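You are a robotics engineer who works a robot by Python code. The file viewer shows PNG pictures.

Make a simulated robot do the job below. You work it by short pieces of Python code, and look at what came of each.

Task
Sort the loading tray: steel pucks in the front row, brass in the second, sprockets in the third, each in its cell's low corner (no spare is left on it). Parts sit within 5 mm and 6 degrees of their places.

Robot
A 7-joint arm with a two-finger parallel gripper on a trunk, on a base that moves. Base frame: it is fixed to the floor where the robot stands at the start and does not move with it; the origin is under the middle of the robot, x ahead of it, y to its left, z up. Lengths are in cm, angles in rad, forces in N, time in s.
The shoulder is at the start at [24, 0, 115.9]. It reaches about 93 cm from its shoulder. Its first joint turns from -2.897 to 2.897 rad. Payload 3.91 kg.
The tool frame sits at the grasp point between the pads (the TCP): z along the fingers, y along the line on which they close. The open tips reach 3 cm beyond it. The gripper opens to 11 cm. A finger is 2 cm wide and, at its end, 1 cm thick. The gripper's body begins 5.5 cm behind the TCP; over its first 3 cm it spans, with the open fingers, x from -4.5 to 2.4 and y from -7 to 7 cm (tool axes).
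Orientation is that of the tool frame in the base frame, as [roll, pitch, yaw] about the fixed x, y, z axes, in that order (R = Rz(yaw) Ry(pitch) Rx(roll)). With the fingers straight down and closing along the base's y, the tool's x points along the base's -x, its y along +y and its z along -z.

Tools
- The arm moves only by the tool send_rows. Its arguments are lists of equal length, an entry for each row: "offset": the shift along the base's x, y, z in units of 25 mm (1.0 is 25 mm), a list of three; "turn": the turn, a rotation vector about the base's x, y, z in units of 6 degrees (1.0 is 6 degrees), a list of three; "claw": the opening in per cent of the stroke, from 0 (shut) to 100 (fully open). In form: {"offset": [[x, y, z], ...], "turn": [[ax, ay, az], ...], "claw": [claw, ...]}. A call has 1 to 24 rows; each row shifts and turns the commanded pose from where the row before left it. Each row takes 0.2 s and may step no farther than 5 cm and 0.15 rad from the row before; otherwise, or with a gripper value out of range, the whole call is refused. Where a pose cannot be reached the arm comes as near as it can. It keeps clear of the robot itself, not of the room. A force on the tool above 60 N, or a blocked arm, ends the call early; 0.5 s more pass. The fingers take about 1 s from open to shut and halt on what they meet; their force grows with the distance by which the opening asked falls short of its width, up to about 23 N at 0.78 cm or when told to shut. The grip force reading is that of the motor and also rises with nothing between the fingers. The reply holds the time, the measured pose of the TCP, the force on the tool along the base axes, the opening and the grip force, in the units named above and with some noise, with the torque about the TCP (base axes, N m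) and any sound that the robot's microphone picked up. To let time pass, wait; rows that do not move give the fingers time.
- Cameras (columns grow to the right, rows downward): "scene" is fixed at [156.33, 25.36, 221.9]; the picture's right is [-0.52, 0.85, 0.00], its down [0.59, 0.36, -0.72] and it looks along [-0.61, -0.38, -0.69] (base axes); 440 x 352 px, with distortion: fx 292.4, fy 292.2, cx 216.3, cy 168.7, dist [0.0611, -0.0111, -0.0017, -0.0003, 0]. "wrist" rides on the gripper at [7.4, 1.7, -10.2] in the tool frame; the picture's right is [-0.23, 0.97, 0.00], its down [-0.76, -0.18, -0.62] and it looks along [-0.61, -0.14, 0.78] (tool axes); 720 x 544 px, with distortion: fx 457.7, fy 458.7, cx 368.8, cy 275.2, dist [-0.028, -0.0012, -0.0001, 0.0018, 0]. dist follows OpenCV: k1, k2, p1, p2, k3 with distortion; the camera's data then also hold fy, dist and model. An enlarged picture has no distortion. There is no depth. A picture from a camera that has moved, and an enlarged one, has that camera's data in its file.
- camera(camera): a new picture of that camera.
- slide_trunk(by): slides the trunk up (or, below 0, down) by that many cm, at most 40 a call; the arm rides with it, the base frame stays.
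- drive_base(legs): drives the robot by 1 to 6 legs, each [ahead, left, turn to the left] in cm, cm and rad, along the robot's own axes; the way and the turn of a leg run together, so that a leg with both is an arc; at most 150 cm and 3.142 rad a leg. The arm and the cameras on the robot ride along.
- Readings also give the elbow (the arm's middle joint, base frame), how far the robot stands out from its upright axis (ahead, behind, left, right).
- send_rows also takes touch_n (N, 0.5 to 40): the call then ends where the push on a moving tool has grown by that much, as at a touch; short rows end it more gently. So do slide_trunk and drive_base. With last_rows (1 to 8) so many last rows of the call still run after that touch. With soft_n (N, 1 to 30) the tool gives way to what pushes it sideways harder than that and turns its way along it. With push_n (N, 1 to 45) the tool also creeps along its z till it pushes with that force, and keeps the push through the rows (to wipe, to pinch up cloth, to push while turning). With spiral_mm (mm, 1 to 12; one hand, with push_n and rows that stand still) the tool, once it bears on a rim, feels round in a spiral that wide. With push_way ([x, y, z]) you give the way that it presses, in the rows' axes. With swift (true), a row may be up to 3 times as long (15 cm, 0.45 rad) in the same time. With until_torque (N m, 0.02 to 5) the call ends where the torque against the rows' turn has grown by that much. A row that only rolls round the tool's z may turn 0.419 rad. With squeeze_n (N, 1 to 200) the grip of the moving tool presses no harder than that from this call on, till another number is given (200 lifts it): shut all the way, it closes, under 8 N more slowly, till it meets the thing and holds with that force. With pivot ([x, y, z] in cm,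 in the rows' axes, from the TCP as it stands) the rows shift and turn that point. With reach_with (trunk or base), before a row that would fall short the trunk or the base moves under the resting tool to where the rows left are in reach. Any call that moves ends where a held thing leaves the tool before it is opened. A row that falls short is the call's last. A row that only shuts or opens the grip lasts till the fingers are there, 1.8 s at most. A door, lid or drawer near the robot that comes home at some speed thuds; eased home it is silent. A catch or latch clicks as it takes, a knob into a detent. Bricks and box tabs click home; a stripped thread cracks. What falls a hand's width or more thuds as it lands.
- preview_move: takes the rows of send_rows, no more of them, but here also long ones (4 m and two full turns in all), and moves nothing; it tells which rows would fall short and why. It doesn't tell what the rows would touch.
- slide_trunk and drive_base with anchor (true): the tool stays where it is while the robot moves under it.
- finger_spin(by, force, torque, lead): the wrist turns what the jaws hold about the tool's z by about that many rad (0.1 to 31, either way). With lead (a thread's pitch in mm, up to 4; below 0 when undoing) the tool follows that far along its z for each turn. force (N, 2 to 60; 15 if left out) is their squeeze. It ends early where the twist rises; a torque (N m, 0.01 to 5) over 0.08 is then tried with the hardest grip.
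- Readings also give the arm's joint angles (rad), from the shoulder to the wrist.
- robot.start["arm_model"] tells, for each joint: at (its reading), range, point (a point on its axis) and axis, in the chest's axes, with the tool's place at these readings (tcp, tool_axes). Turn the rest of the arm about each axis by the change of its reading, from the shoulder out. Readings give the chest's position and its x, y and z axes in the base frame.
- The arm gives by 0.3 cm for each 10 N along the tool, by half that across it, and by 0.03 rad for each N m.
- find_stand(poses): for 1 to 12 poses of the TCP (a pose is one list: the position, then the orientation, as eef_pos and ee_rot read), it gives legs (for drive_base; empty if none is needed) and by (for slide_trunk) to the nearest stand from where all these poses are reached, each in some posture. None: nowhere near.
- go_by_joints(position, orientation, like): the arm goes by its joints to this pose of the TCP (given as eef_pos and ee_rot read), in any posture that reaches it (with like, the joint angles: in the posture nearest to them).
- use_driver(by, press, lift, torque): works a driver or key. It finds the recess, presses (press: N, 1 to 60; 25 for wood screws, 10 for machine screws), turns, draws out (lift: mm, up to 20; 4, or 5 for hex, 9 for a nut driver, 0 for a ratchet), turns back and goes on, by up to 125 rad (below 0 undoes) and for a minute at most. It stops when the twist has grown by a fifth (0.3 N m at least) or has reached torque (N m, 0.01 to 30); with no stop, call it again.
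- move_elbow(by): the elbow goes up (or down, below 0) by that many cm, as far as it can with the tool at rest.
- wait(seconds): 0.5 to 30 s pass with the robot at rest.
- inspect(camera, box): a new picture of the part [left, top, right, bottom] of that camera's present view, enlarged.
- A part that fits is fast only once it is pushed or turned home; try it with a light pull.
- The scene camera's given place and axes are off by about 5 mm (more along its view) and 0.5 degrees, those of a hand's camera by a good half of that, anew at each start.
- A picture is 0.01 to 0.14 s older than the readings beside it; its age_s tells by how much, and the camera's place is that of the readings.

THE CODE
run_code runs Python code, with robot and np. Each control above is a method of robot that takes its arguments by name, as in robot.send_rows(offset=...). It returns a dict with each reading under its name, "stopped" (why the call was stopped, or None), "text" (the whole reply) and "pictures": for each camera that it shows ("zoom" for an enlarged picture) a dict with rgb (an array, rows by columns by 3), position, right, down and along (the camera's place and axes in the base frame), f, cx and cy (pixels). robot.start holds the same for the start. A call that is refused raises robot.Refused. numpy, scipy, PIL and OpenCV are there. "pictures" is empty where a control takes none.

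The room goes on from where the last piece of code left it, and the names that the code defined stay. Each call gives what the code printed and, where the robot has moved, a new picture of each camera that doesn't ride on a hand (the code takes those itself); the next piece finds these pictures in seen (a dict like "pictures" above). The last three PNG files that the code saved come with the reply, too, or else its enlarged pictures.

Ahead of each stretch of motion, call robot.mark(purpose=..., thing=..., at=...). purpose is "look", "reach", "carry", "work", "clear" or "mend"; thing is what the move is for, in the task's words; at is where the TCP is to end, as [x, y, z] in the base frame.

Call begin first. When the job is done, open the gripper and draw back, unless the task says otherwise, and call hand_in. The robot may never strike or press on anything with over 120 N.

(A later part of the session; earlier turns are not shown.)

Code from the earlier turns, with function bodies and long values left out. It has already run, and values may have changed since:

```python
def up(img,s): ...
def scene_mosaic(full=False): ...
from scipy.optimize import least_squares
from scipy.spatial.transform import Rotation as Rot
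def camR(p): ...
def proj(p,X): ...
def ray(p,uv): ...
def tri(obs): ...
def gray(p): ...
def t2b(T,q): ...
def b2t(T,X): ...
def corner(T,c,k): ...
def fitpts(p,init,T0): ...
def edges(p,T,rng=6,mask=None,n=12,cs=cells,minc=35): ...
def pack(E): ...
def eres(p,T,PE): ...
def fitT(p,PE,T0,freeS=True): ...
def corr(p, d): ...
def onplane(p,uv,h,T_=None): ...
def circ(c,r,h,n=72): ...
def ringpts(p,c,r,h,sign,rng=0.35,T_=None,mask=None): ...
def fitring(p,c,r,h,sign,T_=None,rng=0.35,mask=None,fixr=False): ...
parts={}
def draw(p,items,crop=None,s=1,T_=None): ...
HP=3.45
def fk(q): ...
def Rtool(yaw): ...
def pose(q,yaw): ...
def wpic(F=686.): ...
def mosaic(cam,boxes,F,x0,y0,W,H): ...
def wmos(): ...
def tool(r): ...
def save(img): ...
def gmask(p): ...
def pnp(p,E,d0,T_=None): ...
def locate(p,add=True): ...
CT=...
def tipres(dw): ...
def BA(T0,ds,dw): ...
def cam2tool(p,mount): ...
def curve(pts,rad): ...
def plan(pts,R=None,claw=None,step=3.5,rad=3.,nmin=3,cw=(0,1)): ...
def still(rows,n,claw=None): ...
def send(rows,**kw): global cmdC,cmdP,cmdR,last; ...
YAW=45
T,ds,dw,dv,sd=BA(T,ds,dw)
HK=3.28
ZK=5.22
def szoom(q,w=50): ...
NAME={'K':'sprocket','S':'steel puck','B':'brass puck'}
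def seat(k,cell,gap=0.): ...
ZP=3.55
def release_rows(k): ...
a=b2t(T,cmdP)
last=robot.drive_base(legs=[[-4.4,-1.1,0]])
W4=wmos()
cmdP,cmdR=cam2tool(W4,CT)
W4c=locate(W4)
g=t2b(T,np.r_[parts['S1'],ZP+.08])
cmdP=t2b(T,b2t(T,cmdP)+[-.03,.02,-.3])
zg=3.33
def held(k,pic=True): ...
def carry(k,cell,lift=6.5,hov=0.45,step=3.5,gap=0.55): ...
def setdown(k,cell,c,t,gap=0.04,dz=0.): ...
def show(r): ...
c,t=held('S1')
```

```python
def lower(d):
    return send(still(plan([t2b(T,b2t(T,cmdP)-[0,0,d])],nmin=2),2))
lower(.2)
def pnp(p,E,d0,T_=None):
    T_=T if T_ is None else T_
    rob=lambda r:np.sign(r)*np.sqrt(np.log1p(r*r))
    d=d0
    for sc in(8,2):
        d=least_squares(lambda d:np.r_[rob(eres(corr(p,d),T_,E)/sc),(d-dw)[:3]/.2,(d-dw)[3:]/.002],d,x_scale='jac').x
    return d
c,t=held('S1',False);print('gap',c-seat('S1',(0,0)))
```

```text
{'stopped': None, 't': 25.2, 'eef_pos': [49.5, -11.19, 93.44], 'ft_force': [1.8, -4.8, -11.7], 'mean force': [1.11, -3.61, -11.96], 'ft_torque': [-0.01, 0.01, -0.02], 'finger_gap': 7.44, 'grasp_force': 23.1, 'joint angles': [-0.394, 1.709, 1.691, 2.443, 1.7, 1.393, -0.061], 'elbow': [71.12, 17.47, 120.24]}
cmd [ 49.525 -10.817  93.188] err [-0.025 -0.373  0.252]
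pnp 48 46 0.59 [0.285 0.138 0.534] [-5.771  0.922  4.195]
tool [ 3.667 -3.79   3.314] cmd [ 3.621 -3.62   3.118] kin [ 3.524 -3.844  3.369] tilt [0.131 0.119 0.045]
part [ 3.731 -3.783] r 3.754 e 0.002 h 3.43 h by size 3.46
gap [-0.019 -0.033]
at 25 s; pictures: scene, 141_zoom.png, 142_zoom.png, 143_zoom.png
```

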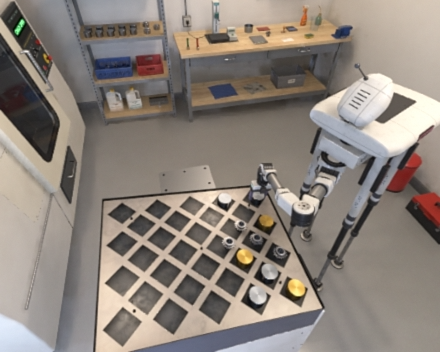

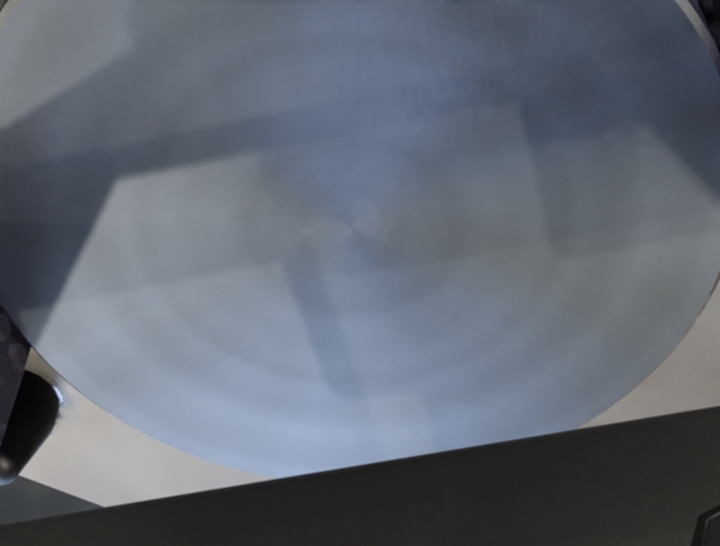

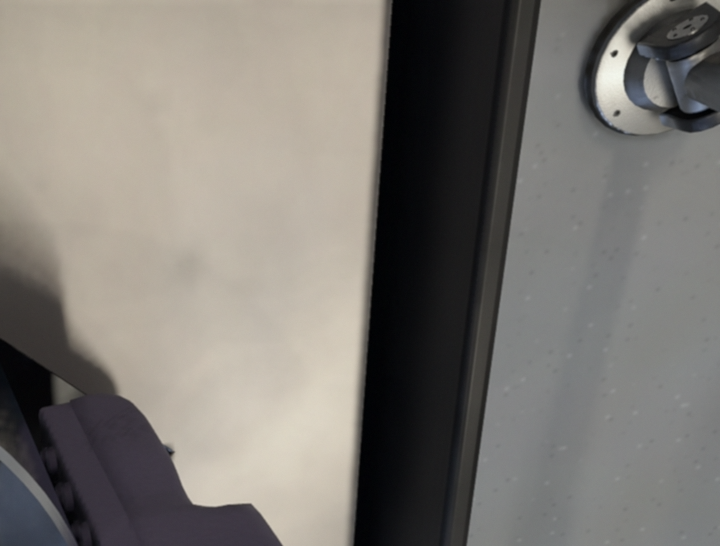

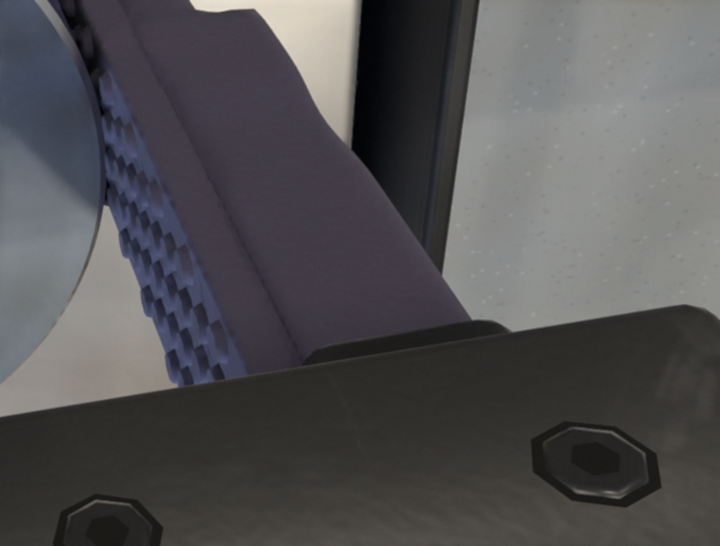

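```python
ZP=3.75
def nextpick(prev,k,adj=(0,0,0),zc=8.6):
    global zg
    a=b2t(T,cmdP);z=(ZK if k[0]=='K' else ZP);b=parts[k]+adj[:2]
    robot.mark(purpose='clear',thing=NAME[prev[0]],at=t2b(T,np.r_[a[:2],zc]).tolist())
    send(release_rows(prev))
    rows=plan([t2b(T,q) for q in(np.r_[a[:2],zc],np.r_[b,zc],np.r_[b,z+adj[2]])],Rtool(YAW),claw=60 if k[0]=='K' else 86,step=3.8,rad=2.,cw=(.25,.7))
    rows=still(still(rows,1),1,0)
    pv=robot.preview_move(**rows)['text']
    if pv!='every row is in reach': raise RuntimeError(pv)
    robot.mark(purpose='reach',thing=NAME[k[0]],at=t2b(T,np.r_[b,z]).tolist())
    r=send(rows)
    W=wmos();Wc=locate(W,add=False);t=b2t(T,cam2tool(Wc,corr(CT,dw))[0]);zg=t[2]
    c=fitring(Wc,parts[k],*((1.623,HK,1) if k[0]=='K' else (3.745,HP,0)),mask=None if k[0]=='K' else W['mask'])
    print('grip: tool',t,'cmd',b2t(T,cmdP),'part',c);save(up(W['rgb'],.45))
    assert abs(r['finger_gap']-(4.58 if k[0]=='K' else 7.44))<.2 and np.linalg.norm(c[0]-t[:2])<.35
def place(k,cell,lift,dz=-.08):
    carry(k,cell,lift=lift,step=3.5 if k[0]=='K' else 3.2)
    c,t=held(k,False);print('gap',c-seat(k,cell))
    setdown(k,cell,c,t,gap=.06,dz=dz)
    c,t=held(k);print('GAP',c-seat(k,cell),'height',t[2]-zg)
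nextpick('S1','B1')
```

```text
{'stopped': None, 't': 26.9, 'eef_pos': [49.53, -11.09, 93.58], 'ft_force': [-0.5, 0.3, -0.3], 'mean force': [0.35, -0.8, -5.28], 'ft_torque': [0.0, 0.01, 0.02], 'finger_gap': 9.06, 'grasp_force': 0.1, 'joint angles': [-0.394, 1.709, 1.689, 2.443, 1.696, 1.391, -0.059], 'elbow': [71.23, 17.52, 120.47]}
cmd [ 49.525 -10.817  93.188] err [ 0.005 -0.273  0.392]
{'stopped': None, 't': 30.5, 'eef_pos': [63.62, 0.48, 94.05], 'ft_force': [-3.1, 3.4, -0.3], 'mean force': [-1.4, 1.46, -0.4], 'ft_torque': [-0.33, -0.1, 0.0], 'finger_gap': 7.48, 'grasp_force': 23.1, 'joint angles': [-0.986, 1.665, 1.655, 2.436, 1.679, 1.384, 0.536], 'elbow': [66.23, 37.95, 118.8]}
cmd [63.682  0.745 94.059] err [-0.062 -0.265 -0.009]
pnp 55 40 0.86 [0.24  0.041 0.535] [-4.482  0.384  4.811]
grip: tool [17.857  7.733  3.761] cmd [17.883  7.828  3.75 ] part (array([17.92 ,  7.758]), np.float64(3.7445769011768806), np.float64(0.006517507909407083))
at 31 s; pictures: scene, p013.png
```

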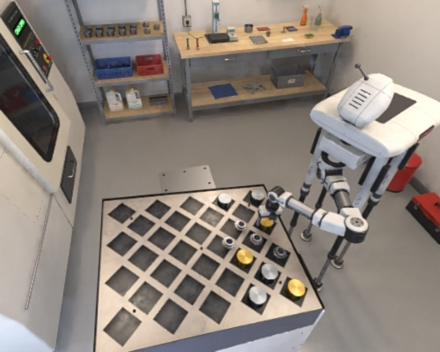

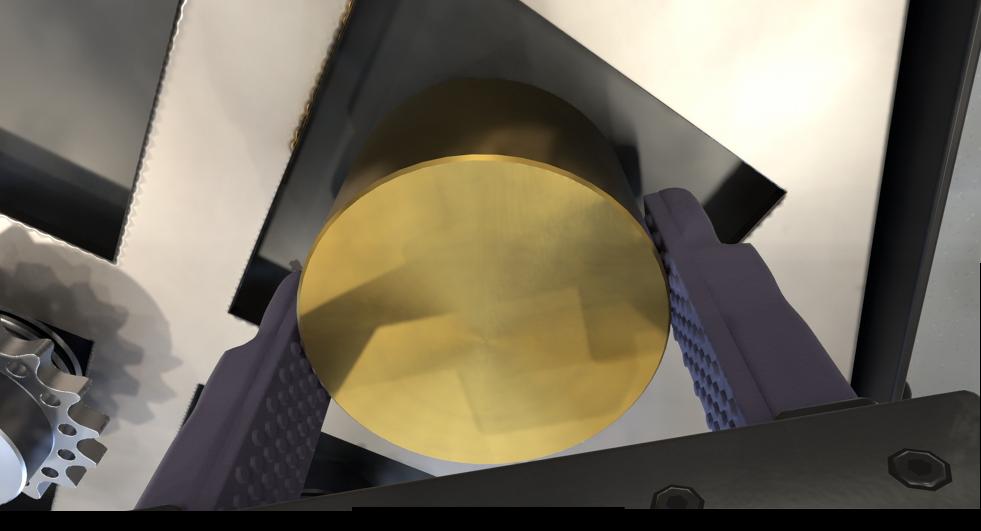

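```python
place('B1',(1,0),4.5)
```

```text
{'stopped': None, 't': 33.6, 'eef_pos': [62.85, -11.33, 95.66], 'ft_force': [-0.9, -0.1, -18.5], 'mean force': [0.25, -0.09, -18.64], 'ft_torque': [0.09, 0.01, 0.03], 'finger_gap': 7.48, 'grasp_force': 23.0, 'joint angles': [-0.602, 1.677, 1.625, 2.204, 1.628, 1.421, 0.389], 'elbow': [71.02, 24.9, 119.74]}
cmd [ 62.933 -11.303  95.502] err [-0.083 -0.027  0.158]
pnp 110 93 0.84 [0.256 0.037 0.567] [-4.23  -1.161  5.919]
tool [17.184 -4.334  4.273] cmd [17.175 -4.3    4.211] kin [17.076 -4.305  4.428] tilt [-0.198 -0.175  0.15 ]
part [17.279 -4.277] r 3.722 e 0.006 h 3.96 h by size 3.9
gap [ 0.654 -0.527]
{'stopped': None, 't': 34.8, 'eef_pos': [62.31, -11.16, 95.0], 'ft_force': [-0.5, 0.5, -18.4], 'mean force': [0.4, 0.07, -18.56], 'ft_torque': [0.01, 0.04, -0.03], 'finger_gap': 7.48, 'grasp_force': 22.9, 'joint angles': [-0.606, 1.672, 1.637, 2.224, 1.644, 1.414, 0.374], 'elbow': [71.03, 24.93, 119.18]}
cmd [ 62.393 -10.893  94.823] err [-0.083 -0.267  0.177]
pnp 99 87 0.79 [0.369 0.138 0.482] [-5.414 -1.042  5.464]
tool [16.643 -3.903  3.753] cmd [16.581 -3.833  3.619] kin [16.563 -3.99   3.77 ] tilt [-0.072 -0.08   0.145]
part [16.707 -3.877] r 3.744 e 0.012 h 3.44 h by size 3.44
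GAP [ 0.082 -0.127] height -0.008336256993225266
at 35 s; pictures: scene, p014.png
```

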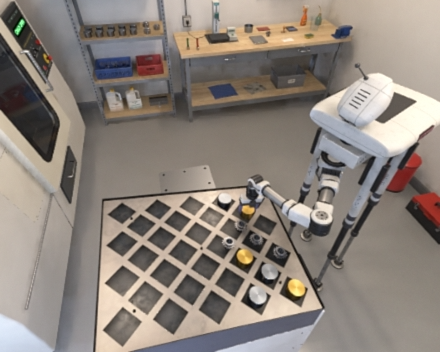

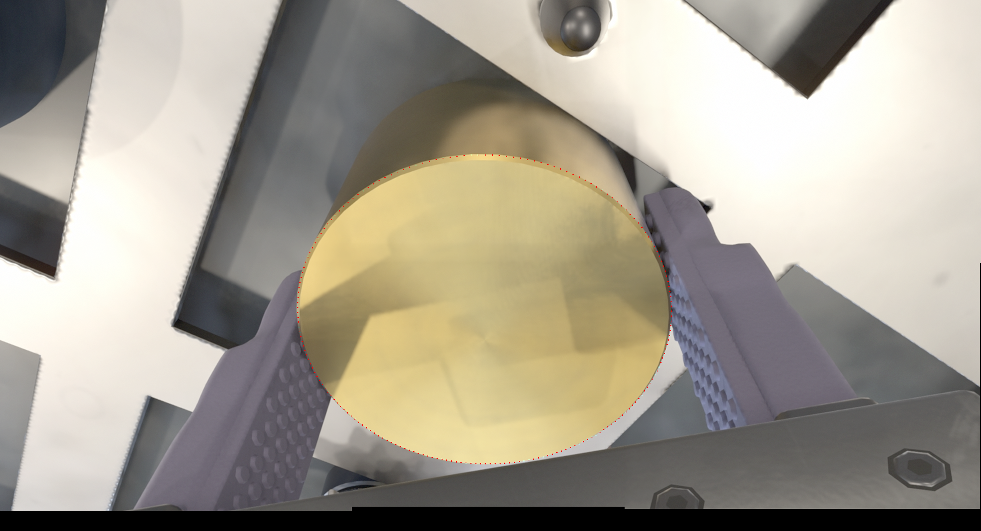

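```python
r=send(still(plan([t2b(T,b2t(T,cmdP)+[-.04,.07,-.25])],nmin=2),2))
assert r['mean force'][2]>-17
nextpick('B1','S3')
```

```text
{'stopped': None, 't': 35.7, 'eef_pos': [62.29, -11.14, 95.04], 'ft_force': [-0.7, -0.4, -10.3], 'mean force': [0.94, -0.48, -12.35], 'ft_torque': [-0.11, -0.24, -0.04], 'finger_gap': 7.48, 'grasp_force': 23.0, 'joint angles': [-0.609, 1.67, 1.639, 2.229, 1.649, 1.412, 0.37], 'elbow': [71.1, 25.31, 119.44]}
cmd [ 62.375 -10.845  94.565] err [-0.085 -0.295  0.475]
{'stopped': None, 't': 37.6, 'eef_pos': [62.22, -11.03, 94.9], 'ft_force': [-0.4, 0.6, 0.2], 'mean force': [-0.24, -0.05, -2.99], 'ft_torque': [-0.02, -0.02, -0.01], 'finger_gap': 9.05, 'grasp_force': 0.0, 'joint angles': [-0.607, 1.67, 1.642, 2.225, 1.649, 1.41, 0.374], 'elbow': [70.87, 25.0, 119.46]}
cmd [ 62.375 -10.845  94.565] err [-0.155 -0.185  0.335]
{'stopped': None, 't': 40.9, 'eef_pos': [63.54, -25.02, 96.39], 'ft_force': [-3.3, 2.2, -0.3], 'mean force': [-1.73, 1.17, 0.11], 'ft_torque': [0.14, 0.22, -0.1], 'finger_gap': 7.5, 'grasp_force': 22.9, 'joint angles': [-0.232, 1.682, 1.642, 1.803, 1.587, 1.428, 0.428], 'elbow': [70.65, 11.58, 119.88]}
cmd [ 63.586 -24.816  96.265] err [-0.046 -0.204  0.125]
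pnp 66 54 0.69 [0.449 0.217 0.502] [-6.245 -1.695  4.742]
grip: tool [ 17.72  -17.816   3.812] cmd [ 17.795 -17.828   3.75 ] part (array([ 17.788, -17.791]), np.float64(3.748184418410085), np.float64(0.005063548304693466))
at 41 s; pictures: scene, p015.png
```

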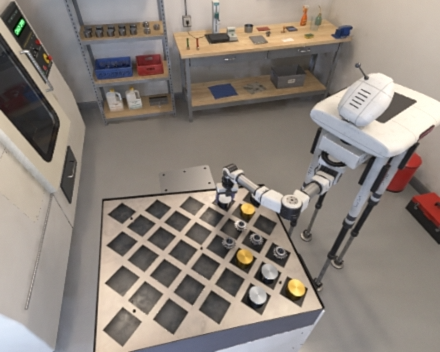

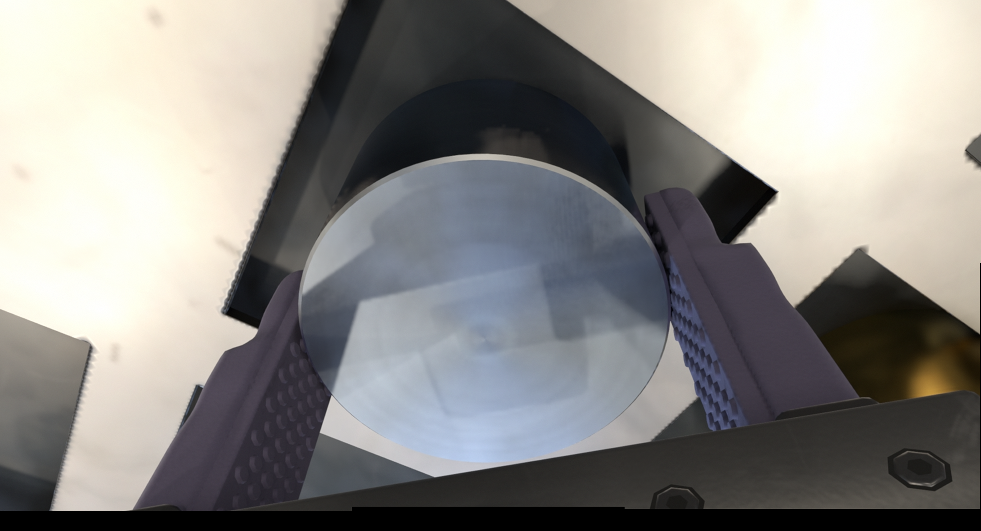

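```python
def place(k,cell,lift):
    carry(k,cell,lift=lift,step=3.5 if k[0]=='K' else 3.2,gap=.5)
    c,t=held(k,False);print('gap',c-seat(k,cell))
    setdown(k,cell,c,t,gap=.03,dz=-.04 if k[0]=='K' else -.28)
    c,t=held(k);print('GAP',c-seat(k,cell),'height',t[2]-zg)
place('S3',(1,1),6.8)
```

```text
{'stopped': None, 't': 45.6, 'eef_pos': [62.87, 1.33, 94.58], 'ft_force': [0.8, -0.3, -17.7], 'mean force': [0.24, -0.03, -17.05], 'ft_torque': [0.03, 0.04, 0.0], 'finger_gap': 7.45, 'grasp_force': 22.8, 'joint angles': [-1.019, 1.627, 1.628, 2.473, 1.686, 1.426, 0.539], 'elbow': [65.86, 38.76, 118.08]}
cmd [62.882  1.578 94.433] err [-0.012 -0.248  0.147]
pnp 68 60 1.28 [0.298 0.069 0.422] [-2.856  2.696  4.238]
tool [17.108  8.511  4.391] cmd [17.125  8.625  4.262] kin [17.113  8.507  4.423] tilt [-0.083  0.197  0.049]
part [17.059  8.473] r 3.673 e 0.005 h 4.03 h by size 3.83
gap [ 0.434 -0.652]
{'stopped': None, 't': 46.9, 'eef_pos': [62.48, 1.71, 94.12], 'ft_force': [-0.3, -4.9, -1.5], 'mean force': [-0.84, -2.3, -2.24], 'ft_torque': [0.24, 0.02, -0.06], 'finger_gap': 7.45, 'grasp_force': 23.0, 'joint angles': [-1.035, 1.621, 1.646, 2.487, 1.703, 1.417, 0.539], 'elbow': [65.86, 39.23, 117.77]}
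cmd [62.555  2.121 93.491] err [-0.075 -0.411  0.629]
pnp 65 59 1.2 [0.31  0.119 0.463] [-2.674  2.394  4.005]
tool [16.688  9.042  4.074] cmd [16.721  9.247  3.402] kin [16.644  8.997  4.109] tilt [-0.081  0.328  0.123]
part [16.627  8.992] r 3.67 e 0.003 h 3.71 h by size 3.5
Traceback (most recent call last):
  File "code25", line 7, in <module>
    place('S3',(1,1),6.8)
    ~~~~~^^^^^^^^^^^^^^^^
  File "code25", line 6, in place
    c,t=held(k);print('GAP',c-seat(k,cell),'height',t[2]-zg)
        ~~~~^^^
  File "code20", line 13, in held
    assert abs(h-h2)<.25 and np.linalg.norm(c-t[:2])<.45 and np.linalg.norm(t-b2t(T,cmdP))<.5
           ^^^^^^^^^^^^^^^^^^^^^^^^^^^^^^^^^^^^^^^^^^^^^^^^^^^^^^^^^^^^^^^^^^^^^^^^^^^^^^^^^^
AssertionError
at 47 s; pictures: scene, p016.png
```

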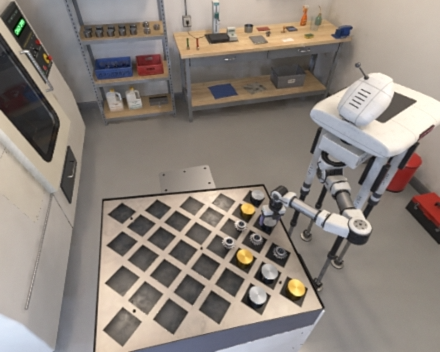

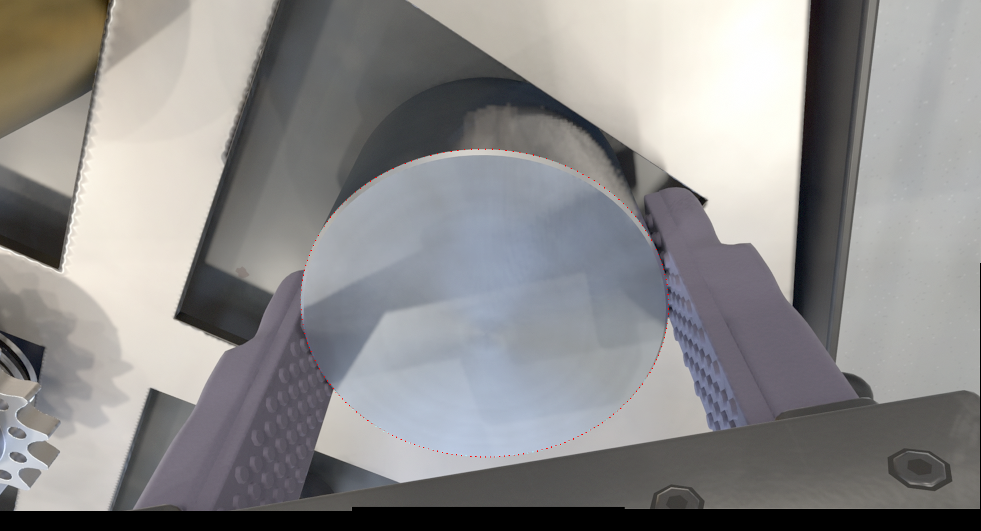

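```python
def held(k,pic=True):
    global zg
    W=wmos();Wc=locate(W,add=False);Pt,Rt=cam2tool(Wc,corr(CT,dw));t=b2t(T,Pt)
    if k[0]=='K': r0,h,sg=1.623,t[2]-zg+HK,1
    else: r0,h,sg=3.747,t[2]-zg+HP,0
    mk=None if k[0]=='K' else W['mask']
    c,r_,e=fitring(Wc,t[:2],r0,h,sg,mask=mk)
    pc=b2t(T,Wc['position']);h2=pc[2]-(pc[2]-h)*r0/r_
    if pic: save(up(draw(Wc,[(circ(c,r_,h,200),(255,0,0))]),0.45))
    if k[0]!='K': c=pc[:2]+(c-pc[:2])*r0/r_;zg+=h-h2
    print('tool',t,'cmd',b2t(T,cmdP),'part',c,'r',round(r_,3),'e',round(e,3),'h',round(h,2),'h by size',round(h2,2))
    assert abs(h-h2)<.35 and np.linalg.norm(c-t[:2])<.45 and np.linalg.norm(t-b2t(T,cmdP))<.8
    return c,t
c,t=held('S3',False);gp=c-seat('S3',(1,1));print('GAP',gp);assert np.linalg.norm(gp)<.22
def nextpick(prev,k,adj=(0.05,0.03,0),zc=8.6):
    global zg
    a=b2t(T,cmdP);z=(ZK if k[0]=='K' else ZP);b=parts[k]+adj[:2]
    robot.mark(purpose='clear',thing=NAME[prev[0]],at=t2b(T,np.r_[a[:2],zc]).tolist())
    send(release_rows(prev))
    rows=plan([t2b(T,q) for q in(np.r_[a[:2],zc],np.r_[b,zc],np.r_[b,z+adj[2]])],Rtool(YAW),claw=60 if k[0]=='K' else 86,step=3.8,rad=2.,cw=(.25,.7))
    rows=still(still(rows,1),1 if k[0]=='K' else 3,0)
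    pv=robot.preview_move(**rows)['text']
    if pv!='every row is in reach': raise RuntimeError(pv)
    robot.mark(purpose='reach',thing=NAME[k[0]],at=t2b(T,np.r_[b,z]).tolist())
    r=send(rows)
    W=wmos();Wc=locate(W,add=False);t=b2t(T,cam2tool(Wc,corr(CT,dw))[0]);zg=t[2]
    c=fitring(Wc,parts[k],*((1.623,HK,1) if k[0]=='K' else (3.745,HP,0)),mask=None if k[0]=='K' else W['mask'])
    print('grip: tool',t,'cmd',b2t(T,cmdP),'part',c);save(up(W['rgb'],.45))
    assert abs(r['finger_gap']-(4.58 if k[0]=='K' else 7.44))<.2 and np.linalg.norm(c[0]-t[:2])<.35
nextpick('S3','K3',adj=(0.05,0.03,-.03))
```

```text
pnp 64 58 1.15 [0.311 0.117 0.465] [-2.694  2.365  4.017]
tool [16.688  9.041  4.072] cmd [16.721  9.247  3.402] part [16.759  9.065] r 3.67 e 0.003 h 3.71 h by size 3.49
GAP [ 0.134 -0.06 ]
{'stopped': None, 't': 49.4, 'eef_pos': [62.47, 1.9, 94.28], 'ft_force': [0.2, 0.0, -0.1], 'mean force': [-0.33, 0.48, -2.83], 'ft_torque': [0.0, -0.04, 0.01], 'finger_gap': 9.0, 'grasp_force': 0.1, 'joint angles': [-1.035, 1.623, 1.644, 2.487, 1.702, 1.417, 0.539], 'elbow': [66.0, 39.17, 117.74]}
cmd [62.555  2.121 93.491] err [-0.085 -0.221  0.789]
{'stopped': None, 't': 52.7, 'eef_pos': [75.95, 1.11, 96.88], 'ft_force': [0.3, 0.1, 0.1], 'mean force': [0.02, 0.22, 0.06], 'ft_torque': [-0.01, -0.03, -0.03], 'finger_gap': 4.53, 'grasp_force': 22.9, 'joint angles': [-0.998, 1.623, 1.576, 2.093, 1.602, 1.442, 0.904], 'elbow': [66.28, 37.89, 118.11]}
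cmd [76.096  1.382 96.539] err [-0.146 -0.272  0.341]
pnp 116 106 0.68 [0.333 0.066 0.617] [-3.563  1.916  5.718]
grip: tool [30.43   8.172  5.379] cmd [30.47   8.252  5.19 ] part (array([30.453,  8.149]), np.float64(1.6249887358425887), np.float64(0.01258276102523781))
at 53 s; pictures: scene, p017.png
```

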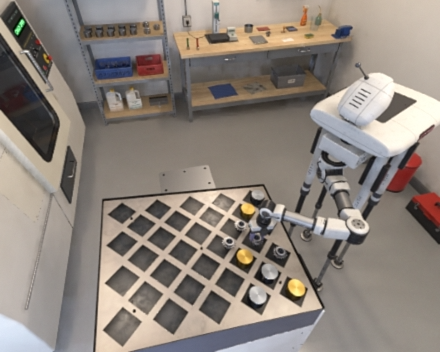

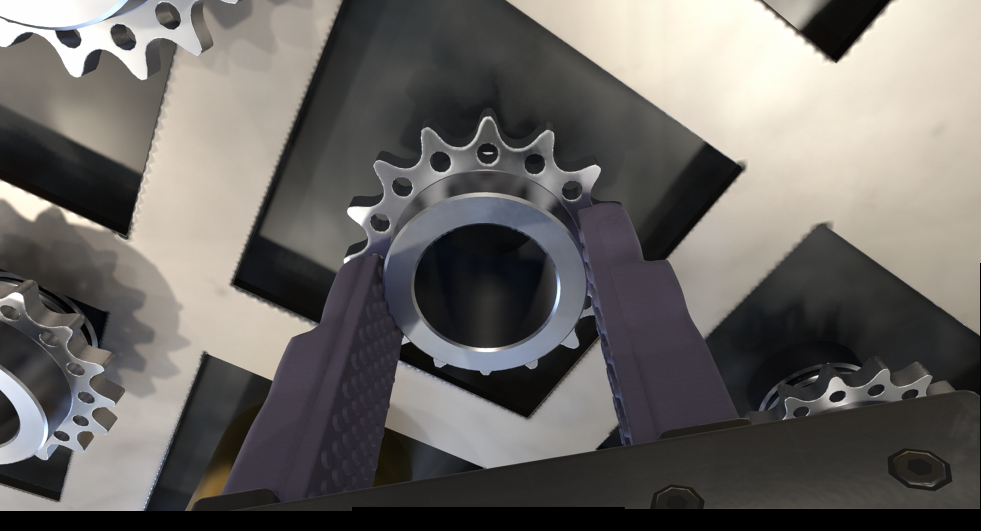

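```python
def place(k,cell,lift):
    carry(k,cell,lift=lift,step=3.5 if k[0]=='K' else 2.9,gap=.5,hov=.45 if k[0]=='K' else .5)
    w0=last['mean force'][2]
    c,t=held(k,False);print('gap',c-seat(k,cell))
    setdown(k,cell,c,t,gap=.03,dz=-.04 if k[0]=='K' else -.25)
    c,t=held(k);gp=c-seat(k,cell);print('GAP',gp,'height',t[2]-zg)
    assert np.linalg.norm(gp)<.25 and abs(t[2]-zg)<.13
place('K3',(1,-1),6.6)
nextpick('K3','B3')
```

```text
{'stopped': None, 't': 56.6, 'eef_pos': [60.9, -22.7, 98.05], 'ft_force': [-0.1, 0.2, -2.6], 'mean force': [-0.04, -0.17, -2.54], 'ft_torque': [0.0, 0.02, -0.04], 'finger_gap': 4.53, 'grasp_force': 23.0, 'joint angles': [-0.284, 1.719, 1.616, 1.934, 1.56, 1.431, 0.351], 'elbow': [70.91, 13.24, 121.39]}
cmd [ 60.976 -22.191  97.904] err [-0.076 -0.509  0.146]
pnp 146 128 0.79 [0.379 0.067 0.625] [-7.55  -2.982  5.431]
tool [ 15.356 -15.51    5.928] cmd [ 15.355 -15.355   5.829] part [ 15.394 -15.536] r 1.632 e 0.014 h 3.83 h by size 3.89
gap [ 0.539 -0.681]
{'stopped': None, 't': 57.9, 'eef_pos': [60.51, -21.89, 97.5], 'ft_force': [0.4, -0.3, -1.3], 'mean force': [-0.08, -0.51, -1.95], 'ft_torque': [0.01, -0.06, 0.0], 'finger_gap': 4.53, 'grasp_force': 22.8, 'joint angles': [-0.297, 1.714, 1.625, 1.963, 1.574, 1.421, 0.332], 'elbow': [70.97, 13.9, 121.2]}
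cmd [ 60.52  -21.597  97.219] err [-0.01  -0.293  0.281]
pnp 124 115 0.78 [0.261 0.045 0.465] [-7.37  -0.858  6.461]
tool [ 14.89  -14.781   5.358] cmd [ 14.846 -14.704   5.239] part [ 14.934 -14.809] r 1.633 e 0.017 h 3.26 h by size 3.33
GAP [0.079 0.047] height -0.02044507494794523
{'stopped': None, 't': 58.7, 'eef_pos': [60.5, -21.89, 97.5], 'ft_force': [-1.1, 0.4, 0.2], 'mean force': [-0.17, 0.16, -0.56], 'ft_torque': [0.05, -0.03, -0.01], 'finger_gap': 6.34, 'grasp_force': 0.1, 'joint angles': [-0.297, 1.714, 1.627, 1.963, 1.574, 1.421, 0.332], 'elbow': [70.97, 13.9, 121.2]}
cmd [ 60.52  -21.597  97.219] err [-0.02  -0.293  0.281]
{'stopped': None, 't': 63.9, 'eef_pos': [89.15, 0.86, 96.48], 'ft_force': [-3.1, 2.8, 0.4], 'mean force': [-1.54, 1.22, -0.08], 'ft_torque': [-0.21, -0.3, 0.01], 'finger_gap': 7.51, 'grasp_force': 23.1, 'joint angles': [-0.852, 1.635, 1.616, 1.628, 1.553, 1.412, 1.222], 'elbow': [68.9, 33.53, 118.12]}
cmd [89.261  1.125 96.261] err [-0.111 -0.265  0.219]
pnp 80 72 0.48 [0.287 0.112 0.529] [-5.202  0.93   5.245]
grip: tool [43.477  7.978  3.888] cmd [43.559  8.024  3.75 ] part (array([43.53 ,  7.987]), np.float64(3.735318304313315), np.float64(0.018235148472681262))
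at 64 s; pictures: scene, p018.png, p019.png
```

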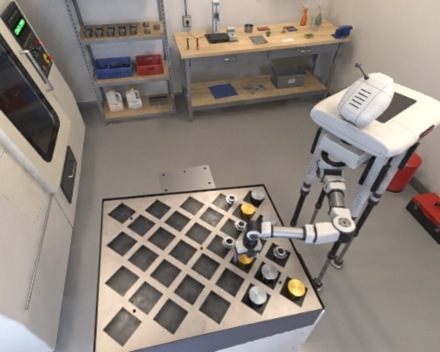

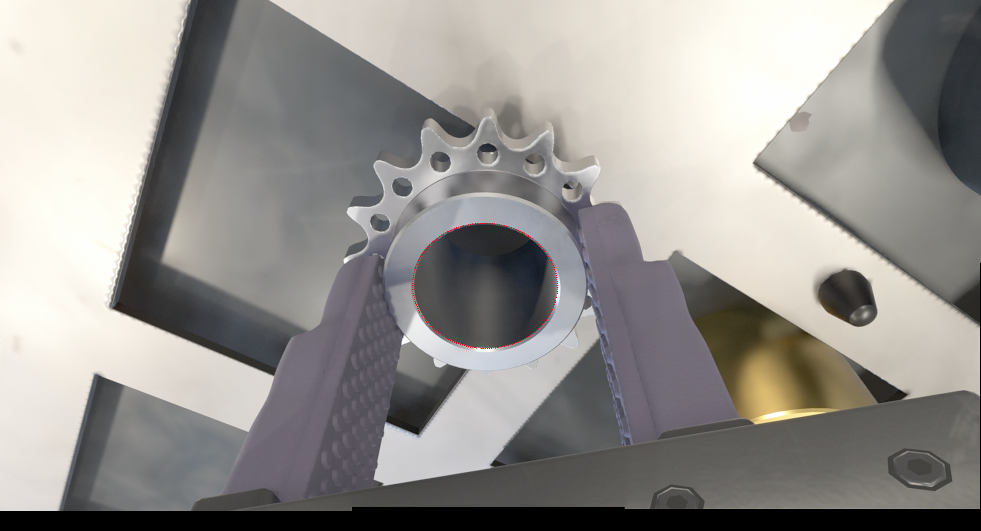

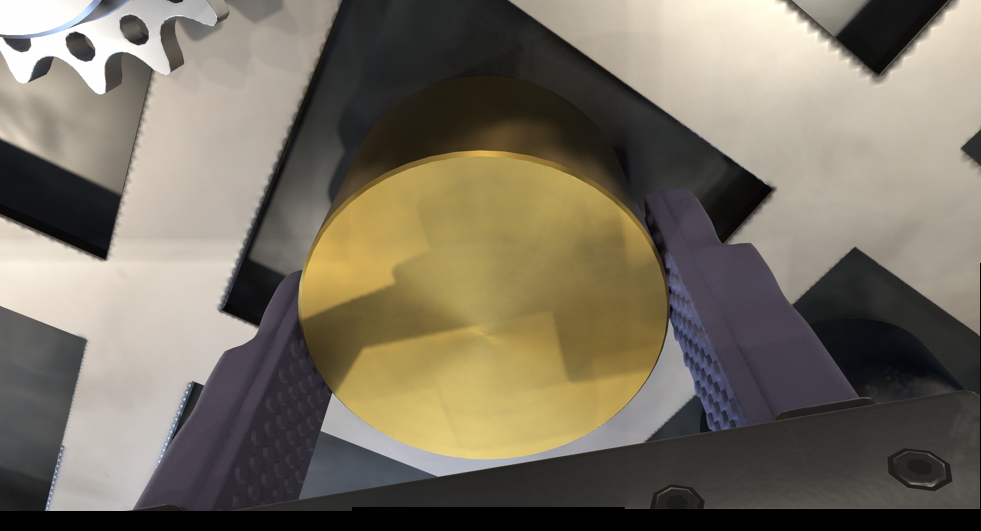

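```python
def carry(k,cell,lift=6.5,hov=0.45,step=3.5,gap=0.55):
    a=b2t(T,cmdP);z=zg;b=seat(k,cell,gap)+[0,.08]
    rows=plan([t2b(T,q) for q in(np.r_[a[:2],z+lift],np.r_[b,z+lift],np.r_[b,z+hov-.1])],Rtool(YAW),step=step,rad=min(3.,lift-2.3))
    fy=float(np.array(last['ft_force'])@cmdR[:,1])
    if abs(fy)>2:
        d=cmdR[:,1]*np.clip(fy*.025,-.12,.12)/2.5;n=len(rows['claw'])
        rows['offset'][n//2]=(np.array(rows['offset'][n//2])-d).tolist()
        for i in range(2): rows['offset'].insert(0,(d/2).tolist());rows['turn'].insert(0,[0,0,0]);rows['claw'].insert(0,0.)
    rows=still(rows,2)
    pv=robot.preview_move(**rows)['text']
    if pv!='every row is in reach': raise RuntimeError(pv)
    robot.mark(purpose='carry',thing=NAME[k[0]],at=t2b(T,np.r_[seat(k,cell),z]).tolist())
    return send(rows)
place('B3',(2,1),4.5)
```

```text
{'stopped': None, 't': 67.6, 'eef_pos': [75.62, 1.48, 95.46], 'ft_force': [-0.2, -1.1, -17.8], 'mean force': [-0.12, 0.08, -18.35], 'ft_torque': [0.01, -0.01, -0.01], 'finger_gap': 7.51, 'grasp_force': 22.9, 'joint angles': [-1.009, 1.637, 1.613, 2.108, 1.611, 1.407, 0.892], 'elbow': [66.53, 38.22, 118.34]}
cmd [75.707  1.752 95.564] err [-0.087 -0.272 -0.104]
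pnp 96 92 0.7 [0.328 0.113 0.457] [-4.484 -0.246  5.381]
tool [30.088  8.653  4.284] cmd [30.     8.705  4.288] part [30.221  8.719] r 3.639 e 0.018 h 3.85 h by size 3.54
gap [ 0.721 -0.406]
{'stopped': None, 't': 68.9, 'eef_pos': [75.16, 1.85, 95.44], 'ft_force': [2.9, 0.5, -14.2], 'mean force': [2.53, -0.15, -15.95], 'ft_torque': [0.01, 0.0, 0.03], 'finger_gap': 7.48, 'grasp_force': 22.3, 'joint angles': [-1.023, 1.635, 1.618, 2.135, 1.62, 1.401, 0.88], 'elbow': [66.05, 39.01, 118.63]}
cmd [75.048  2.093 95.135] err [ 0.112 -0.243  0.305]
pnp 96 91 0.76 [ 0.361 -0.015  0.604] [-5.423  0.282  6.273]
tool [29.442  9.008  4.182] cmd [29.309  9.081  3.949] part [29.505  9.024] r 3.753 e 0.009 h 3.44 h by size 3.45
GAP [ 0.005 -0.101] height 0.003674394579216589
at 69 s; pictures: scene, p020.png
```

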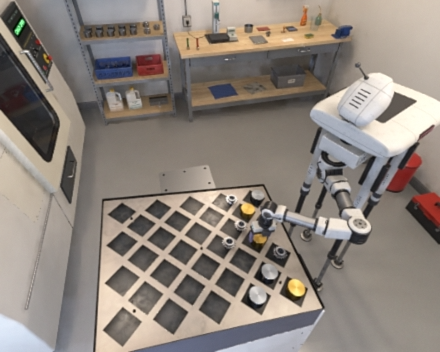

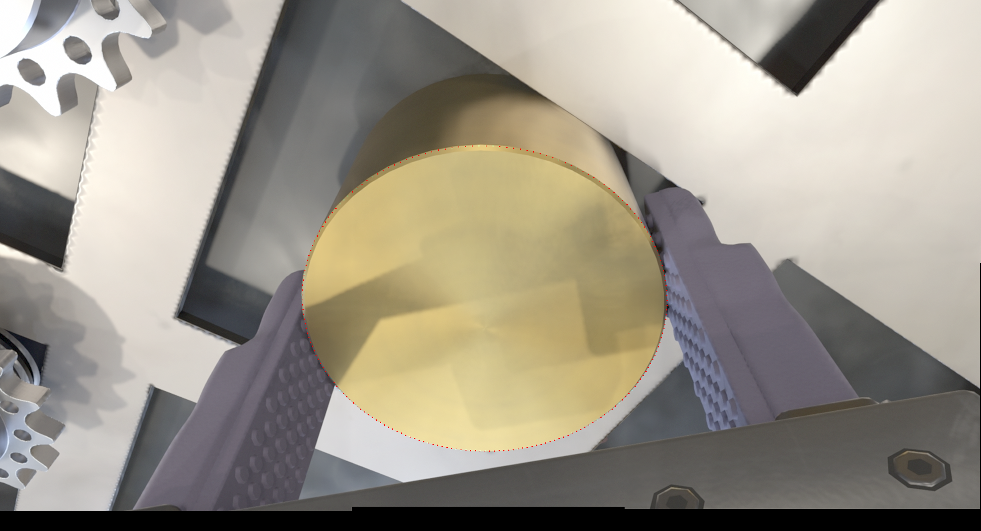

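```python
ZP=3.4
nextpick('B3','K2',adj=(0.05,0.06,-.08))
place('K2',(3,1),6.6)
```

```text
{'stopped': None, 't': 71.3, 'eef_pos': [75.11, 1.88, 95.39], 'ft_force': [-0.1, 0.5, 0.0], 'mean force': [0.68, 0.4, -2.59], 'ft_torque': [0.04, 0.04, 0.0], 'finger_gap': 8.98, 'grasp_force': 0.0, 'joint angles': [-1.023, 1.635, 1.62, 2.133, 1.62, 1.4, 0.881], 'elbow': [65.74, 39.08, 118.69]}
cmd [75.048  2.093 95.135] err [ 0.062 -0.213  0.255]
{'stopped': None, 't': 74.4, 'eef_pos': [76.06, 13.94, 95.48], 'ft_force': [-0.2, 0.7, 1.0], 'mean force': [-0.2, -0.02, 0.07], 'ft_torque': [-0.03, -0.01, -0.01], 'finger_gap': 4.5, 'grasp_force': 22.8, 'joint angles': [-1.356, 1.627, 1.607, 2.197, 1.597, 1.398, 1.154], 'elbow': [57.89, 47.59, 118.15]}
cmd [76.153 14.204 95.383] err [-0.093 -0.264  0.097]
pnp 79 69 0.43 [0.298 0.122 0.474] [-7.017  0.298  5.363]
grip: tool [30.485 21.02   5.251] cmd [30.518 21.126  5.14 ] part (array([30.448, 20.944]), np.float64(1.61686785435328), np.float64(0.012085052594293932))
{'stopped': None, 't': 77.3, 'eef_pos': [86.65, 3.46, 97.85], 'ft_force': [-0.3, 0.6, -3.4], 'mean force': [-0.2, -0.12, -2.41], 'ft_torque': [-0.01, 0.01, -0.02], 'finger_gap': 4.5, 'grasp_force': 23.5, 'joint angles': [-0.951, 1.653, 1.588, 1.754, 1.536, 1.426, 1.196], 'elbow': [66.94, 36.23, 119.15]}
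cmd [86.656  3.708 97.674] err [-0.006 -0.248  0.176]
pnp 135 114 0.87 [0.322 0.066 0.522] [-4.701  0.942  5.947]
tool [41.15  10.429  5.675] cmd [41.105 10.475  5.601] part [41.104 10.357] r 1.617 e 0.015 h 3.7 h by size 3.66
gap [ 0.499 -0.538]
{'stopped': None, 't': 78.6, 'eef_pos': [86.31, 3.91, 97.26], 'ft_force': [-0.6, 1.0, -0.8], 'mean force': [-0.15, 0.4, -1.33], 'ft_torque': [-0.05, -0.01, 0.0], 'finger_gap': 4.5, 'grasp_force': 23.0, 'joint angles': [-0.969, 1.649, 1.595, 1.777, 1.545, 1.419, 1.189], 'elbow': [66.85, 37.33, 118.97]}
cmd [86.229  4.172 97.129] err [ 0.081 -0.262  0.131]
pnp 118 101 0.85 [0.23  0.085 0.487] [-4.691 -0.194  4.904]
tool [40.668 10.906  5.307] cmd [40.636 10.983  5.137] part [40.626 10.829] r 1.618 e 0.015 h 3.34 h by size 3.3
GAP [ 0.021 -0.066] height 0.05651011498236436
at 79 s; pictures: scene, p021.png, p022.png
```

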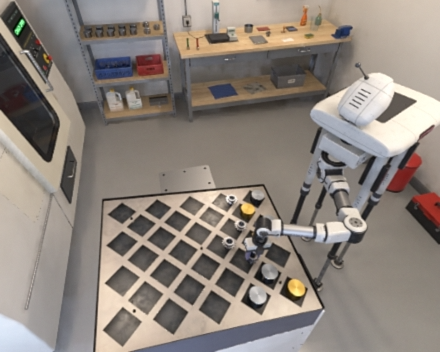

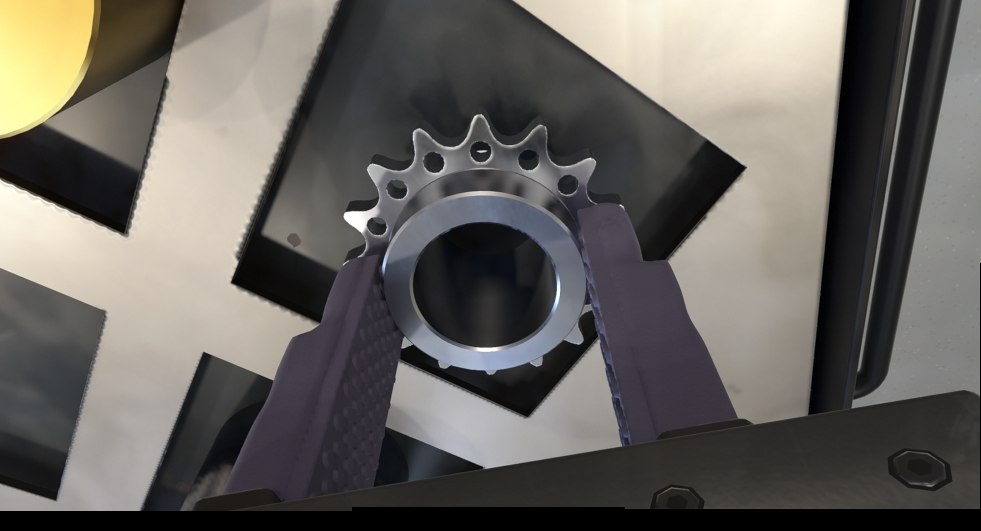

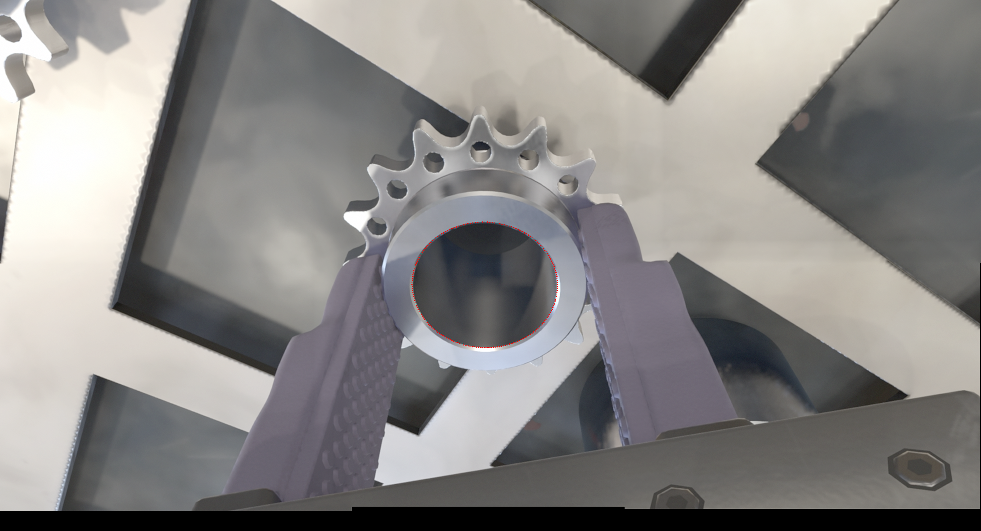

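```python
def place(k,cell,lift):
    carry(k,cell,lift=lift,step=3.5 if k[0]=='K' else 2.9,gap=.5,hov=.45 if k[0]=='K' else .7)
    c,t=held(k,False);print('gap',c-seat(k,cell))
    setdown(k,cell,c,t,gap=.03,dz=-.06 if k[0]=='K' else -.28)
    c,t=held(k);gp=c-seat(k,cell);print('GAP',gp,'height',t[2]-zg)
    assert np.linalg.norm(gp)<.25 and abs(t[2]-zg)<.13
nextpick('K2','S2',adj=(-0.02,0.14,0))
place('S2',(2,2),4.5)
```

```text
{'stopped': None, 't': 79.4, 'eef_pos': [86.23, 3.99, 97.33], 'ft_force': [-0.2, 0.1, 1.0], 'mean force': [-0.56, 0.14, 0.57], 'ft_torque': [-0.01, 0.01, -0.03], 'finger_gap': 6.4, 'grasp_force': 0.0, 'joint angles': [-0.969, 1.648, 1.597, 1.777, 1.546, 1.417, 1.189], 'elbow': [66.61, 37.23, 119.0]}
cmd [86.229  4.172 97.129] err [ 0.001 -0.182  0.201]
{'stopped': None, 't': 82.9, 'eef_pos': [89.19, 13.68, 94.95], 'ft_force': [0.2, 0.3, 0.1], 'mean force': [-0.04, 0.11, 0.04], 'ft_torque': [0.07, -0.13, 0.12], 'finger_gap': 7.45, 'grasp_force': 23.1, 'joint angles': [-1.14, 1.609, 1.627, 1.728, 1.564, 1.389, 1.41], 'elbow': [63.44, 42.16, 117.63]}
cmd [89.333 13.942 94.804] err [-0.143 -0.262  0.146]
pnp 77 68 0.82 [0.33  0.109 0.505] [-4.683 -0.739  5.744]
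grip: tool [43.544 20.828  3.455] cmd [43.597 20.918  3.4  ] part (array([43.57 , 20.799]), np.float64(3.764098733688111), np.float64(0.000963578780651897))
{'stopped': None, 't': 85.6, 'eef_pos': [75.59, 14.32, 94.38], 'ft_force': [-0.4, 0.2, -17.0], 'mean force': [0.13, -0.02, -17.51], 'ft_torque': [0.03, 0.05, 0.02], 'finger_gap': 7.47, 'grasp_force': 22.8, 'joint angles': [-1.37, 1.595, 1.632, 2.211, 1.637, 1.396, 1.152], 'elbow': [57.63, 48.22, 117.18]}
cmd [75.73  14.559 94.223] err [-0.14  -0.239  0.157]
pnp 56 48 0.43 [0.231 0.039 0.524] [-5.811 -0.065  7.012]
tool [30.051 21.524  4.124] cmd [30.    21.58   4.055] part [30.045 21.481] r 3.71 e 0.001 h 4.12 h by size 4.02
gap [ 0.545 -0.519]
{'stopped': None, 't': 86.9, 'eef_pos': [75.38, 14.8, 93.6], 'ft_force': [-0.3, -2.5, -10.3], 'mean force': [0.02, -1.13, -9.6], 'ft_torque': [0.13, -0.08, -0.04], 'finger_gap': 7.47, 'grasp_force': 23.1, 'joint angles': [-1.388, 1.588, 1.648, 2.225, 1.655, 1.386, 1.157], 'elbow': [57.23, 48.51, 116.97]}
cmd [75.291 14.969 93.292] err [ 0.089 -0.169  0.308]
pnp 54 42 0.36 [0.271 0.162 0.572] [-5.118 -1.012  6.888]
tool [29.618 22.016  3.636] cmd [29.485 22.069  3.205] part [29.615 21.971] r 3.727 e 0.002 h 3.53 h by size 3.48
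GAP [ 0.115 -0.029] height 0.02774738256278919
at 87 s; pictures: scene, p023.png, p024.png
```

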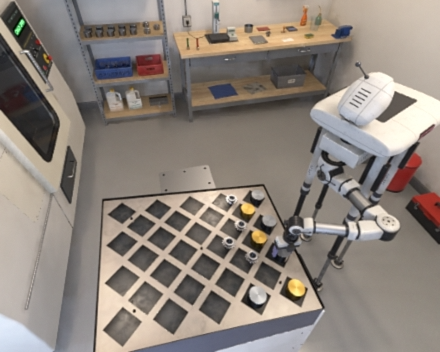

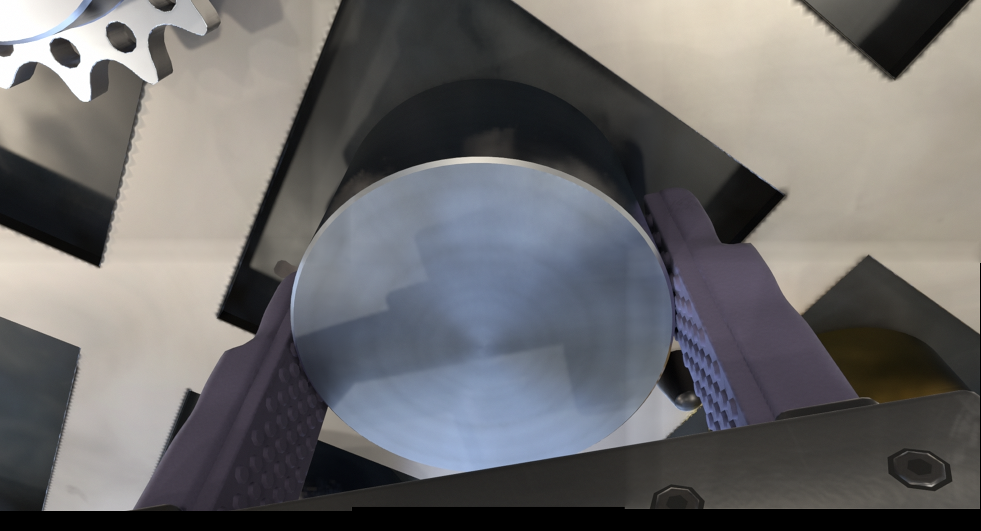

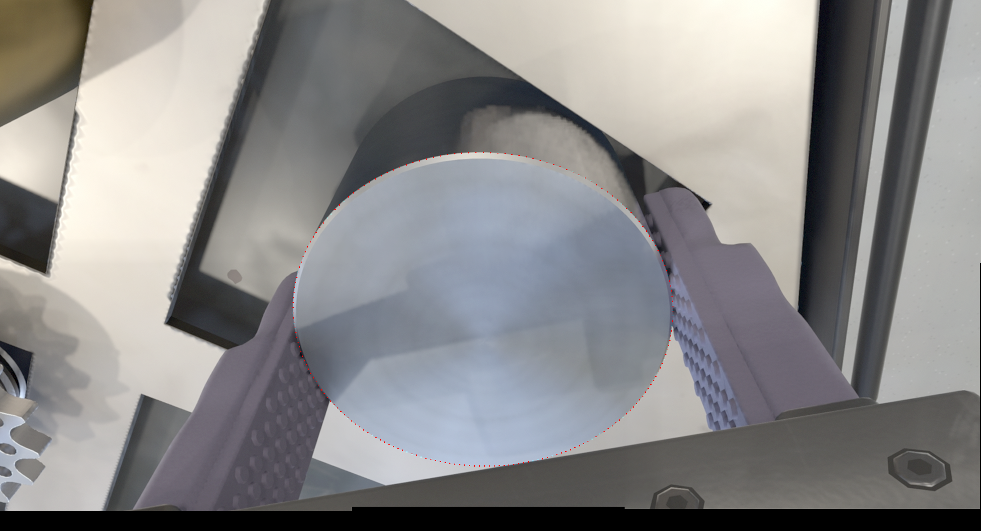

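```python
nextpick('S2','B2',adj=(0.0,0.14,0))
place('B2',(3,2),5.0)
```

```text
{'stopped': None, 't': 89.2, 'eef_pos': [75.33, 14.79, 93.59], 'ft_force': [-0.3, -0.9, 1.0], 'mean force': [-0.45, 0.05, -2.92], 'ft_torque': [0.01, -0.01, 0.03], 'finger_gap': 8.99, 'grasp_force': 0.0, 'joint angles': [-1.386, 1.59, 1.649, 2.224, 1.653, 1.386, 1.155], 'elbow': [57.1, 48.56, 116.9]}
cmd [75.291 14.969 93.292] err [ 0.039 -0.179  0.298]
{'stopped': None, 't': 93.1, 'eef_pos': [89.23, 26.68, 93.79], 'ft_force': [0.6, 0.3, 0.7], 'mean force': [0.19, -0.14, 0.31], 'ft_torque': [0.14, 0.38, 0.01], 'finger_gap': 7.48, 'grasp_force': 23.2, 'joint angles': [-1.374, 1.58, 1.611, 1.7, 1.555, 1.408, 1.676], 'elbow': [57.49, 48.69, 115.28]}
cmd [89.325 26.813 93.688] err [-0.095 -0.133  0.102]
pnp 49 42 0.46 [0.349 0.003 0.507] [-4.869  1.362  5.434]
grip: tool [43.627 33.821  3.466] cmd [43.586 33.838  3.4  ] part (array([43.544, 33.697]), np.float64(3.7375676496642694), np.float64(0.006790737693706417))
{'stopped': None, 't': 96.6, 'eef_pos': [88.48, 14.37, 95.45], 'ft_force': [-0.5, -0.6, -19.2], 'mean force': [-0.1, -0.15, -18.75], 'ft_torque': [0.07, 0.05, 0.06], 'finger_gap': 7.47, 'grasp_force': 23.0, 'joint angles': [-1.169, 1.593, 1.588, 1.761, 1.573, 1.429, 1.408], 'elbow': [62.75, 43.27, 116.52]}
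cmd [88.556 14.653 95.345] err [-0.076 -0.283  0.105]
pnp 105 87 0.93 [ 0.352 -0.06   0.569] [-5.299 -1.356  4.617]
tool [42.903 21.524  4.145] cmd [42.875 21.58   4.066] part [42.926 21.471] r 3.606 e 0.007 h 4.13 h by size 3.74
Traceback (most recent call last):
  File "code31", line 3, in <module>
    place('B2',(3,2),5.0)
    ~~~~~^^^^^^^^^^^^^^^^
  File "code30", line 4, in place
    c,t=held(k,False);print('gap',c-seat(k,cell))
        ~~~~^^^^^^^^^
  File "code26", line 13, in held
    assert abs(h-h2)<.35 and np.linalg.norm(c-t[:2])<.45 and np.linalg.norm(t-b2t(T,cmdP))<.8
           ^^^^^^^^^^^^^^^^^^^^^^^^^^^^^^^^^^^^^^^^^^^^^^^^^^^^^^^^^^^^^^^^^^^^^^^^^^^^^^^^^^
AssertionError
at 97 s; pictures: scene, p025.png
```

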